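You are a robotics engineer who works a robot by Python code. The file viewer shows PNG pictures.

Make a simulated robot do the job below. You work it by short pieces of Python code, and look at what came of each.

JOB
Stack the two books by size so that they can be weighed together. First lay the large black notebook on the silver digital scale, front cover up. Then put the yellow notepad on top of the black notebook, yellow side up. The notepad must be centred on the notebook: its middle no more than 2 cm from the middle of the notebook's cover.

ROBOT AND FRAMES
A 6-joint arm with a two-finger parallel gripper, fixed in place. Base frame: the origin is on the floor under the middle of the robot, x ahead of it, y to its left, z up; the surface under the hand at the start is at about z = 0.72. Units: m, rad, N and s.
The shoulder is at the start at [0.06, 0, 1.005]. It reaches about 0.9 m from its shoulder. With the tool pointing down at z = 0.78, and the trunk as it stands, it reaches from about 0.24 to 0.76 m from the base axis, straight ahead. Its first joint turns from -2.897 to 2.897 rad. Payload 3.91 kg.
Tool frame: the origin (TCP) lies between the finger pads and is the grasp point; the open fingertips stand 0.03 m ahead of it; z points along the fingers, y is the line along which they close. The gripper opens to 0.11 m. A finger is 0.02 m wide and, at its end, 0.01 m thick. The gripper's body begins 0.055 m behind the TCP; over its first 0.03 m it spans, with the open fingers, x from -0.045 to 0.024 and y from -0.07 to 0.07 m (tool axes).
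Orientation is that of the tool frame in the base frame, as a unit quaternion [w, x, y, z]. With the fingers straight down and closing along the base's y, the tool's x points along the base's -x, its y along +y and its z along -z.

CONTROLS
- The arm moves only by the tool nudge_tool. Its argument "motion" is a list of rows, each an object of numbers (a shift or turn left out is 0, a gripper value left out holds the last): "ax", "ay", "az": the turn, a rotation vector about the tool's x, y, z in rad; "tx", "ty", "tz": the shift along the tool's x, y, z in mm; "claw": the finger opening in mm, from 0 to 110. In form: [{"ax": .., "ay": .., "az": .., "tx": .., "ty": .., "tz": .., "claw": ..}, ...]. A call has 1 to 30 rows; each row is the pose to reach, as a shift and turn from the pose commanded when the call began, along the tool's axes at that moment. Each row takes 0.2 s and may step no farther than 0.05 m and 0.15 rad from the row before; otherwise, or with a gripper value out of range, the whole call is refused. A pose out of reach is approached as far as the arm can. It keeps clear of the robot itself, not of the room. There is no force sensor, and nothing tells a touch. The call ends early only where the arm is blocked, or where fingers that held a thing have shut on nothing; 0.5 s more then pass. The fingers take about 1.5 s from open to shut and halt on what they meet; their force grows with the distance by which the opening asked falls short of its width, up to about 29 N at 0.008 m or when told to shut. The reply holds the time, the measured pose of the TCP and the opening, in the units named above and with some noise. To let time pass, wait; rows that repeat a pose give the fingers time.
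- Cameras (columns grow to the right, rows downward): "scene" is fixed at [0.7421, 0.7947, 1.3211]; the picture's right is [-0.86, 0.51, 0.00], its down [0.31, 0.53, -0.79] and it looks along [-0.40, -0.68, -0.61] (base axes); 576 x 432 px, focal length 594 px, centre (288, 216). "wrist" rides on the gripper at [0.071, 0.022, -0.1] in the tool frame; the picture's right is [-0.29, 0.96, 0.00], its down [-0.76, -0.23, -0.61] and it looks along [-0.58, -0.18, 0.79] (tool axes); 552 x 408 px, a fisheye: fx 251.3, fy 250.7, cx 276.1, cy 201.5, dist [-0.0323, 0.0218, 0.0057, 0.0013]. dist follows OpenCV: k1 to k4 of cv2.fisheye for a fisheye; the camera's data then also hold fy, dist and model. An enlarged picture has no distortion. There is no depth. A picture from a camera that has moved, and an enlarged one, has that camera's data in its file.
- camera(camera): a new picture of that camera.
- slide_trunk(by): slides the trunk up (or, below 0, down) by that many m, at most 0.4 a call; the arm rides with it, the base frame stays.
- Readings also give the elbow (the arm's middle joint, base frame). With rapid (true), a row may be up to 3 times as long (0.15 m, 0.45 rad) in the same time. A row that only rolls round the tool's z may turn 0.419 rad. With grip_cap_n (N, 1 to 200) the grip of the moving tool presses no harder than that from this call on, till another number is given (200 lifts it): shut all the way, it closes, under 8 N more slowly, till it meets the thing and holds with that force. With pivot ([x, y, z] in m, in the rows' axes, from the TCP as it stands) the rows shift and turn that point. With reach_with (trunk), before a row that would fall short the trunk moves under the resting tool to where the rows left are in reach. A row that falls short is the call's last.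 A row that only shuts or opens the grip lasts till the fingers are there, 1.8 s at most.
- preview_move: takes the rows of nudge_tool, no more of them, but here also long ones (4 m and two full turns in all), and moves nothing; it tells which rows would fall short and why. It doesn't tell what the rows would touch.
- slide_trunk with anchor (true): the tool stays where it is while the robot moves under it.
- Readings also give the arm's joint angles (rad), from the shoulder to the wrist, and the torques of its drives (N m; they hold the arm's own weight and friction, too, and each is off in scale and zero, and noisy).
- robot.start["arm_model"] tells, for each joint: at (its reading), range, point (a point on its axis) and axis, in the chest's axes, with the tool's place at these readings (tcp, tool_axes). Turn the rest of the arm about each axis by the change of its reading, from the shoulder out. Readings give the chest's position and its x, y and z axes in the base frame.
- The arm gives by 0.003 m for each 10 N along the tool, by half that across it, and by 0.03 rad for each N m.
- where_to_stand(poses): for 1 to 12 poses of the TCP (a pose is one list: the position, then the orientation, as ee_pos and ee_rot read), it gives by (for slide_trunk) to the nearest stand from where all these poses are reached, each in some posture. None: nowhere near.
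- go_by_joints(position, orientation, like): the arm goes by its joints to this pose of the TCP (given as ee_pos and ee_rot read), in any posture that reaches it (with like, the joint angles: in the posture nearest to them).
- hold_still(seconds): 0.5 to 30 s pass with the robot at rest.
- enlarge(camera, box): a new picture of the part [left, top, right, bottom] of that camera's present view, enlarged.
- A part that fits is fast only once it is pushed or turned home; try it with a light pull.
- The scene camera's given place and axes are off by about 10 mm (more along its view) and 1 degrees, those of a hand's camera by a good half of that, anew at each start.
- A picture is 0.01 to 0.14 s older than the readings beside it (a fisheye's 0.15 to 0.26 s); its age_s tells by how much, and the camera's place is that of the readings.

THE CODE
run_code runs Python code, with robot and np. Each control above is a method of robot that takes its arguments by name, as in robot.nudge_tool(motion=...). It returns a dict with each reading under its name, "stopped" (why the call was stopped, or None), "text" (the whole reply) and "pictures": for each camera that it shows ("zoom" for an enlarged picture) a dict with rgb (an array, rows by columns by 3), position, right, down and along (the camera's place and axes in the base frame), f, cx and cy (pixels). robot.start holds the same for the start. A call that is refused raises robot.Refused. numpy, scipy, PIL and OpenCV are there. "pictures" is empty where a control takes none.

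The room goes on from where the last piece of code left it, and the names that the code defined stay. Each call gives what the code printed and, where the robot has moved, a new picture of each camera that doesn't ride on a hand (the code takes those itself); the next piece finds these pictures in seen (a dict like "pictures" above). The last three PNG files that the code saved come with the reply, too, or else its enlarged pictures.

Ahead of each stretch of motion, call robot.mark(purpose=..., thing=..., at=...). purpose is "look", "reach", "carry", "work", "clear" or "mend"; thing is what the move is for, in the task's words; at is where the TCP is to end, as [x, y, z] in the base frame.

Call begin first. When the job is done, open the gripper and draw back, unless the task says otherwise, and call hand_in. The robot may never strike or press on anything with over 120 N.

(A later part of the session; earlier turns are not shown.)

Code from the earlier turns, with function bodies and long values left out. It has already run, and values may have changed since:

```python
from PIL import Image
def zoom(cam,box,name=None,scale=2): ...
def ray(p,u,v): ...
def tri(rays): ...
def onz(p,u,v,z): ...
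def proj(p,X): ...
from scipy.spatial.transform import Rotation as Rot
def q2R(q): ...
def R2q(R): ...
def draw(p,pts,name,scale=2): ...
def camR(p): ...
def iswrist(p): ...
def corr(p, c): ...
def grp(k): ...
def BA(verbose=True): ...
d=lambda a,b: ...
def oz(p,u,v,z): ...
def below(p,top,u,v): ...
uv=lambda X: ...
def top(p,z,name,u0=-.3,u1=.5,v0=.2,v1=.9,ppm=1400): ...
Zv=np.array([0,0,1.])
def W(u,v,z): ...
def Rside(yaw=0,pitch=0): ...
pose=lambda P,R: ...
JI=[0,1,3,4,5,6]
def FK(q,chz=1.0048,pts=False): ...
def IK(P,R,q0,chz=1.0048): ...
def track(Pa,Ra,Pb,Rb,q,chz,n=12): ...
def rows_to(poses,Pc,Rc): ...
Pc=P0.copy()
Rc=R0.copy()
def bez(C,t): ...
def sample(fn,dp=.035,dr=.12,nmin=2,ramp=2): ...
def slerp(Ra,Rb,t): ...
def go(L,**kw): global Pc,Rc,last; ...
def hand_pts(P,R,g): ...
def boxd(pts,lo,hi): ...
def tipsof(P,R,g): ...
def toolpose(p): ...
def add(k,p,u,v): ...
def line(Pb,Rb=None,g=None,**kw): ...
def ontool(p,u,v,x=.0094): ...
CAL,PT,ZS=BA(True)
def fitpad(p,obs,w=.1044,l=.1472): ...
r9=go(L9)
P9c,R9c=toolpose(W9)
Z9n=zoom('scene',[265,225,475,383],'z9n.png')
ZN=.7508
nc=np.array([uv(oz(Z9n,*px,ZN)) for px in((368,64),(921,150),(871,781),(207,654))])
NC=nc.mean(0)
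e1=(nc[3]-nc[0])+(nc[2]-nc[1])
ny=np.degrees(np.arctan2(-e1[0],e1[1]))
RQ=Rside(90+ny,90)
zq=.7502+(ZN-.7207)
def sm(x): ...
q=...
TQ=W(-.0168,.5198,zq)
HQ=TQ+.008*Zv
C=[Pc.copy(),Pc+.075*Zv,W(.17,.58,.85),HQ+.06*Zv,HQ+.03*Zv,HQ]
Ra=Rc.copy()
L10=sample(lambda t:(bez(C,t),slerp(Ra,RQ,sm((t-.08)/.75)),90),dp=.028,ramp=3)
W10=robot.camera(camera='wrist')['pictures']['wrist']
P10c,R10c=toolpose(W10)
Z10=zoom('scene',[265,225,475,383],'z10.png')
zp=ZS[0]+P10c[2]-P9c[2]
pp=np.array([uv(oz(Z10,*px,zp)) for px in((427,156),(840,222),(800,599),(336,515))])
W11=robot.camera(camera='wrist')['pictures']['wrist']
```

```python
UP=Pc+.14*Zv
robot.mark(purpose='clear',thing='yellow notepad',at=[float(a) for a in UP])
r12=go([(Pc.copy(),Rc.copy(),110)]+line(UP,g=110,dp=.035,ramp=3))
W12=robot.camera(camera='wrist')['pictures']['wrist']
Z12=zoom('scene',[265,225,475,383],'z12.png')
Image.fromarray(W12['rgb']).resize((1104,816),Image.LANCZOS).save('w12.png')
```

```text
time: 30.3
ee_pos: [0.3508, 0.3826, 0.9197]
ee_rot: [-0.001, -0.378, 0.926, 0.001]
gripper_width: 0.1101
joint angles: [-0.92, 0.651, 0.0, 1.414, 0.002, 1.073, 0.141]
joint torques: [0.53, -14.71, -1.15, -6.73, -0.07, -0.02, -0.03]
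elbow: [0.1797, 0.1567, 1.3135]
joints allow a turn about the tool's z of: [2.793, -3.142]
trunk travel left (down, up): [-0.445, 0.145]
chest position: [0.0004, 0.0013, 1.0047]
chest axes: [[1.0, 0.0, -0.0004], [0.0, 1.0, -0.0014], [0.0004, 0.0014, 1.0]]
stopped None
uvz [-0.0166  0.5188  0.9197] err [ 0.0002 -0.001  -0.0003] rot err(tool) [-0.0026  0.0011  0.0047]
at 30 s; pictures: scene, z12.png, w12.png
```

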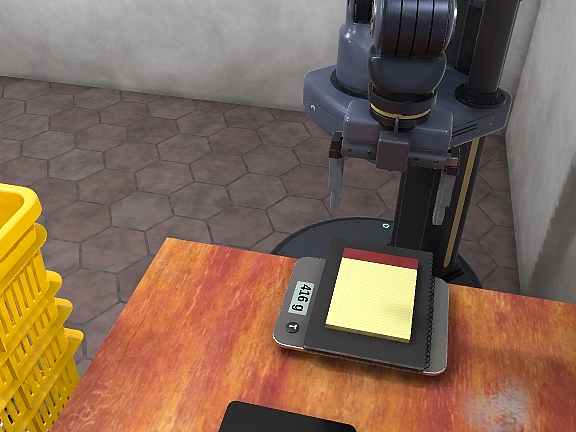

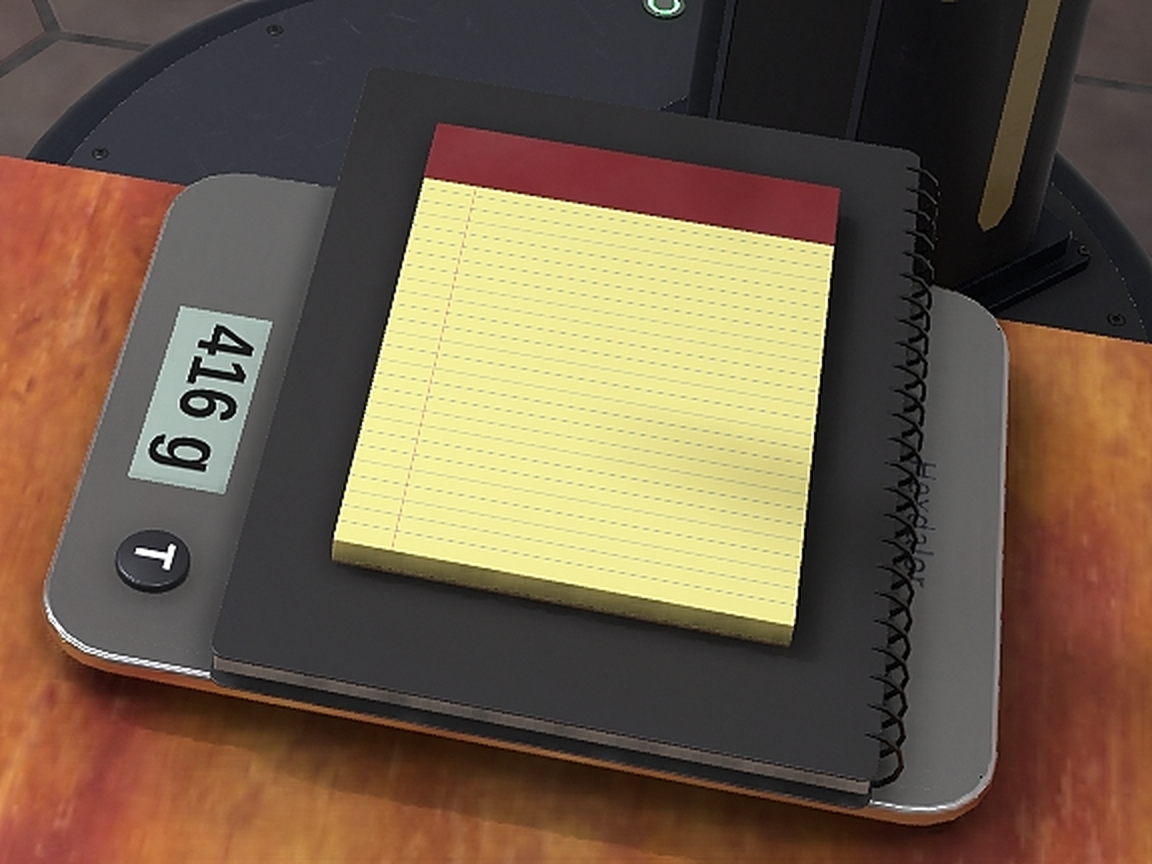

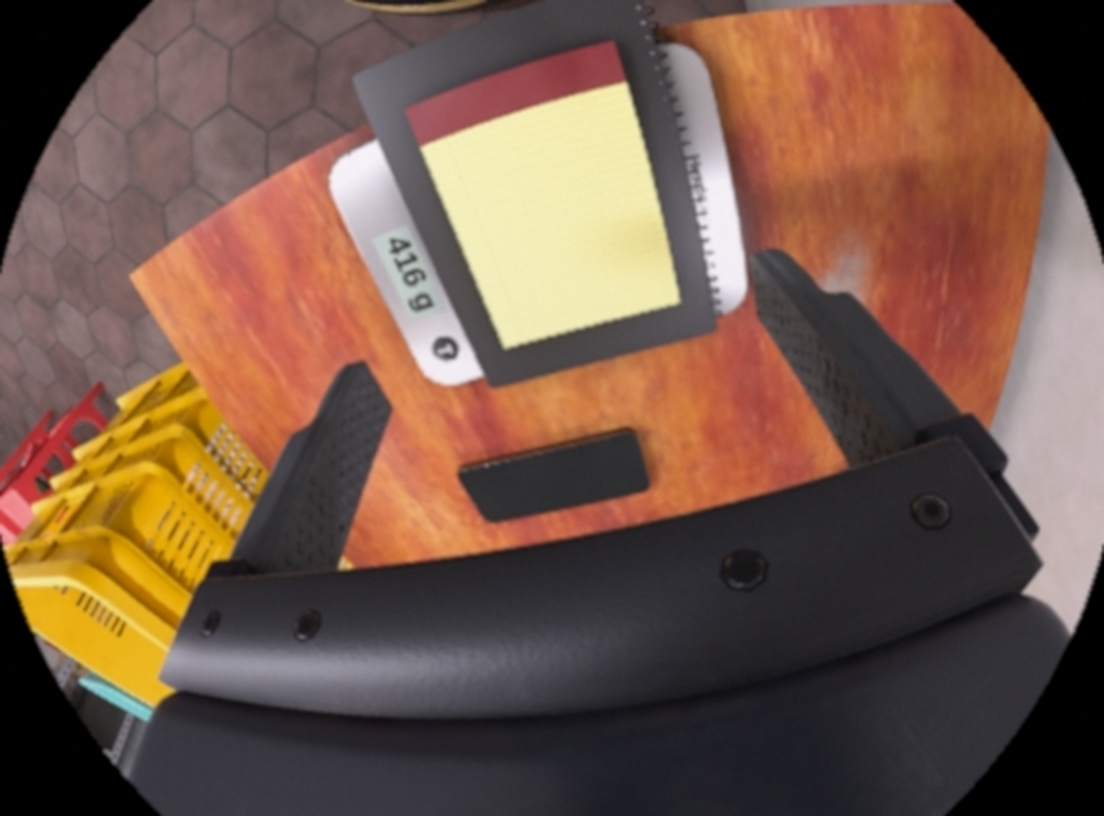

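```python
pp=np.array([uv(oz(Z12,*px,ZN+.008)) for px in((438,123),(840,188),(795,625),(333,540))])
print(pp.mean(0),NC,np.linalg.norm((pp.mean(0)-NC)[:2]))
```

```text
[-0.0165  0.5175  0.7588] [-0.0151  0.5193  0.7508] 0.0023077548764648126
at 30 s; pictures: none, as the robot has not moved
```

Request:
hand_in()

```text
Handed in.
```

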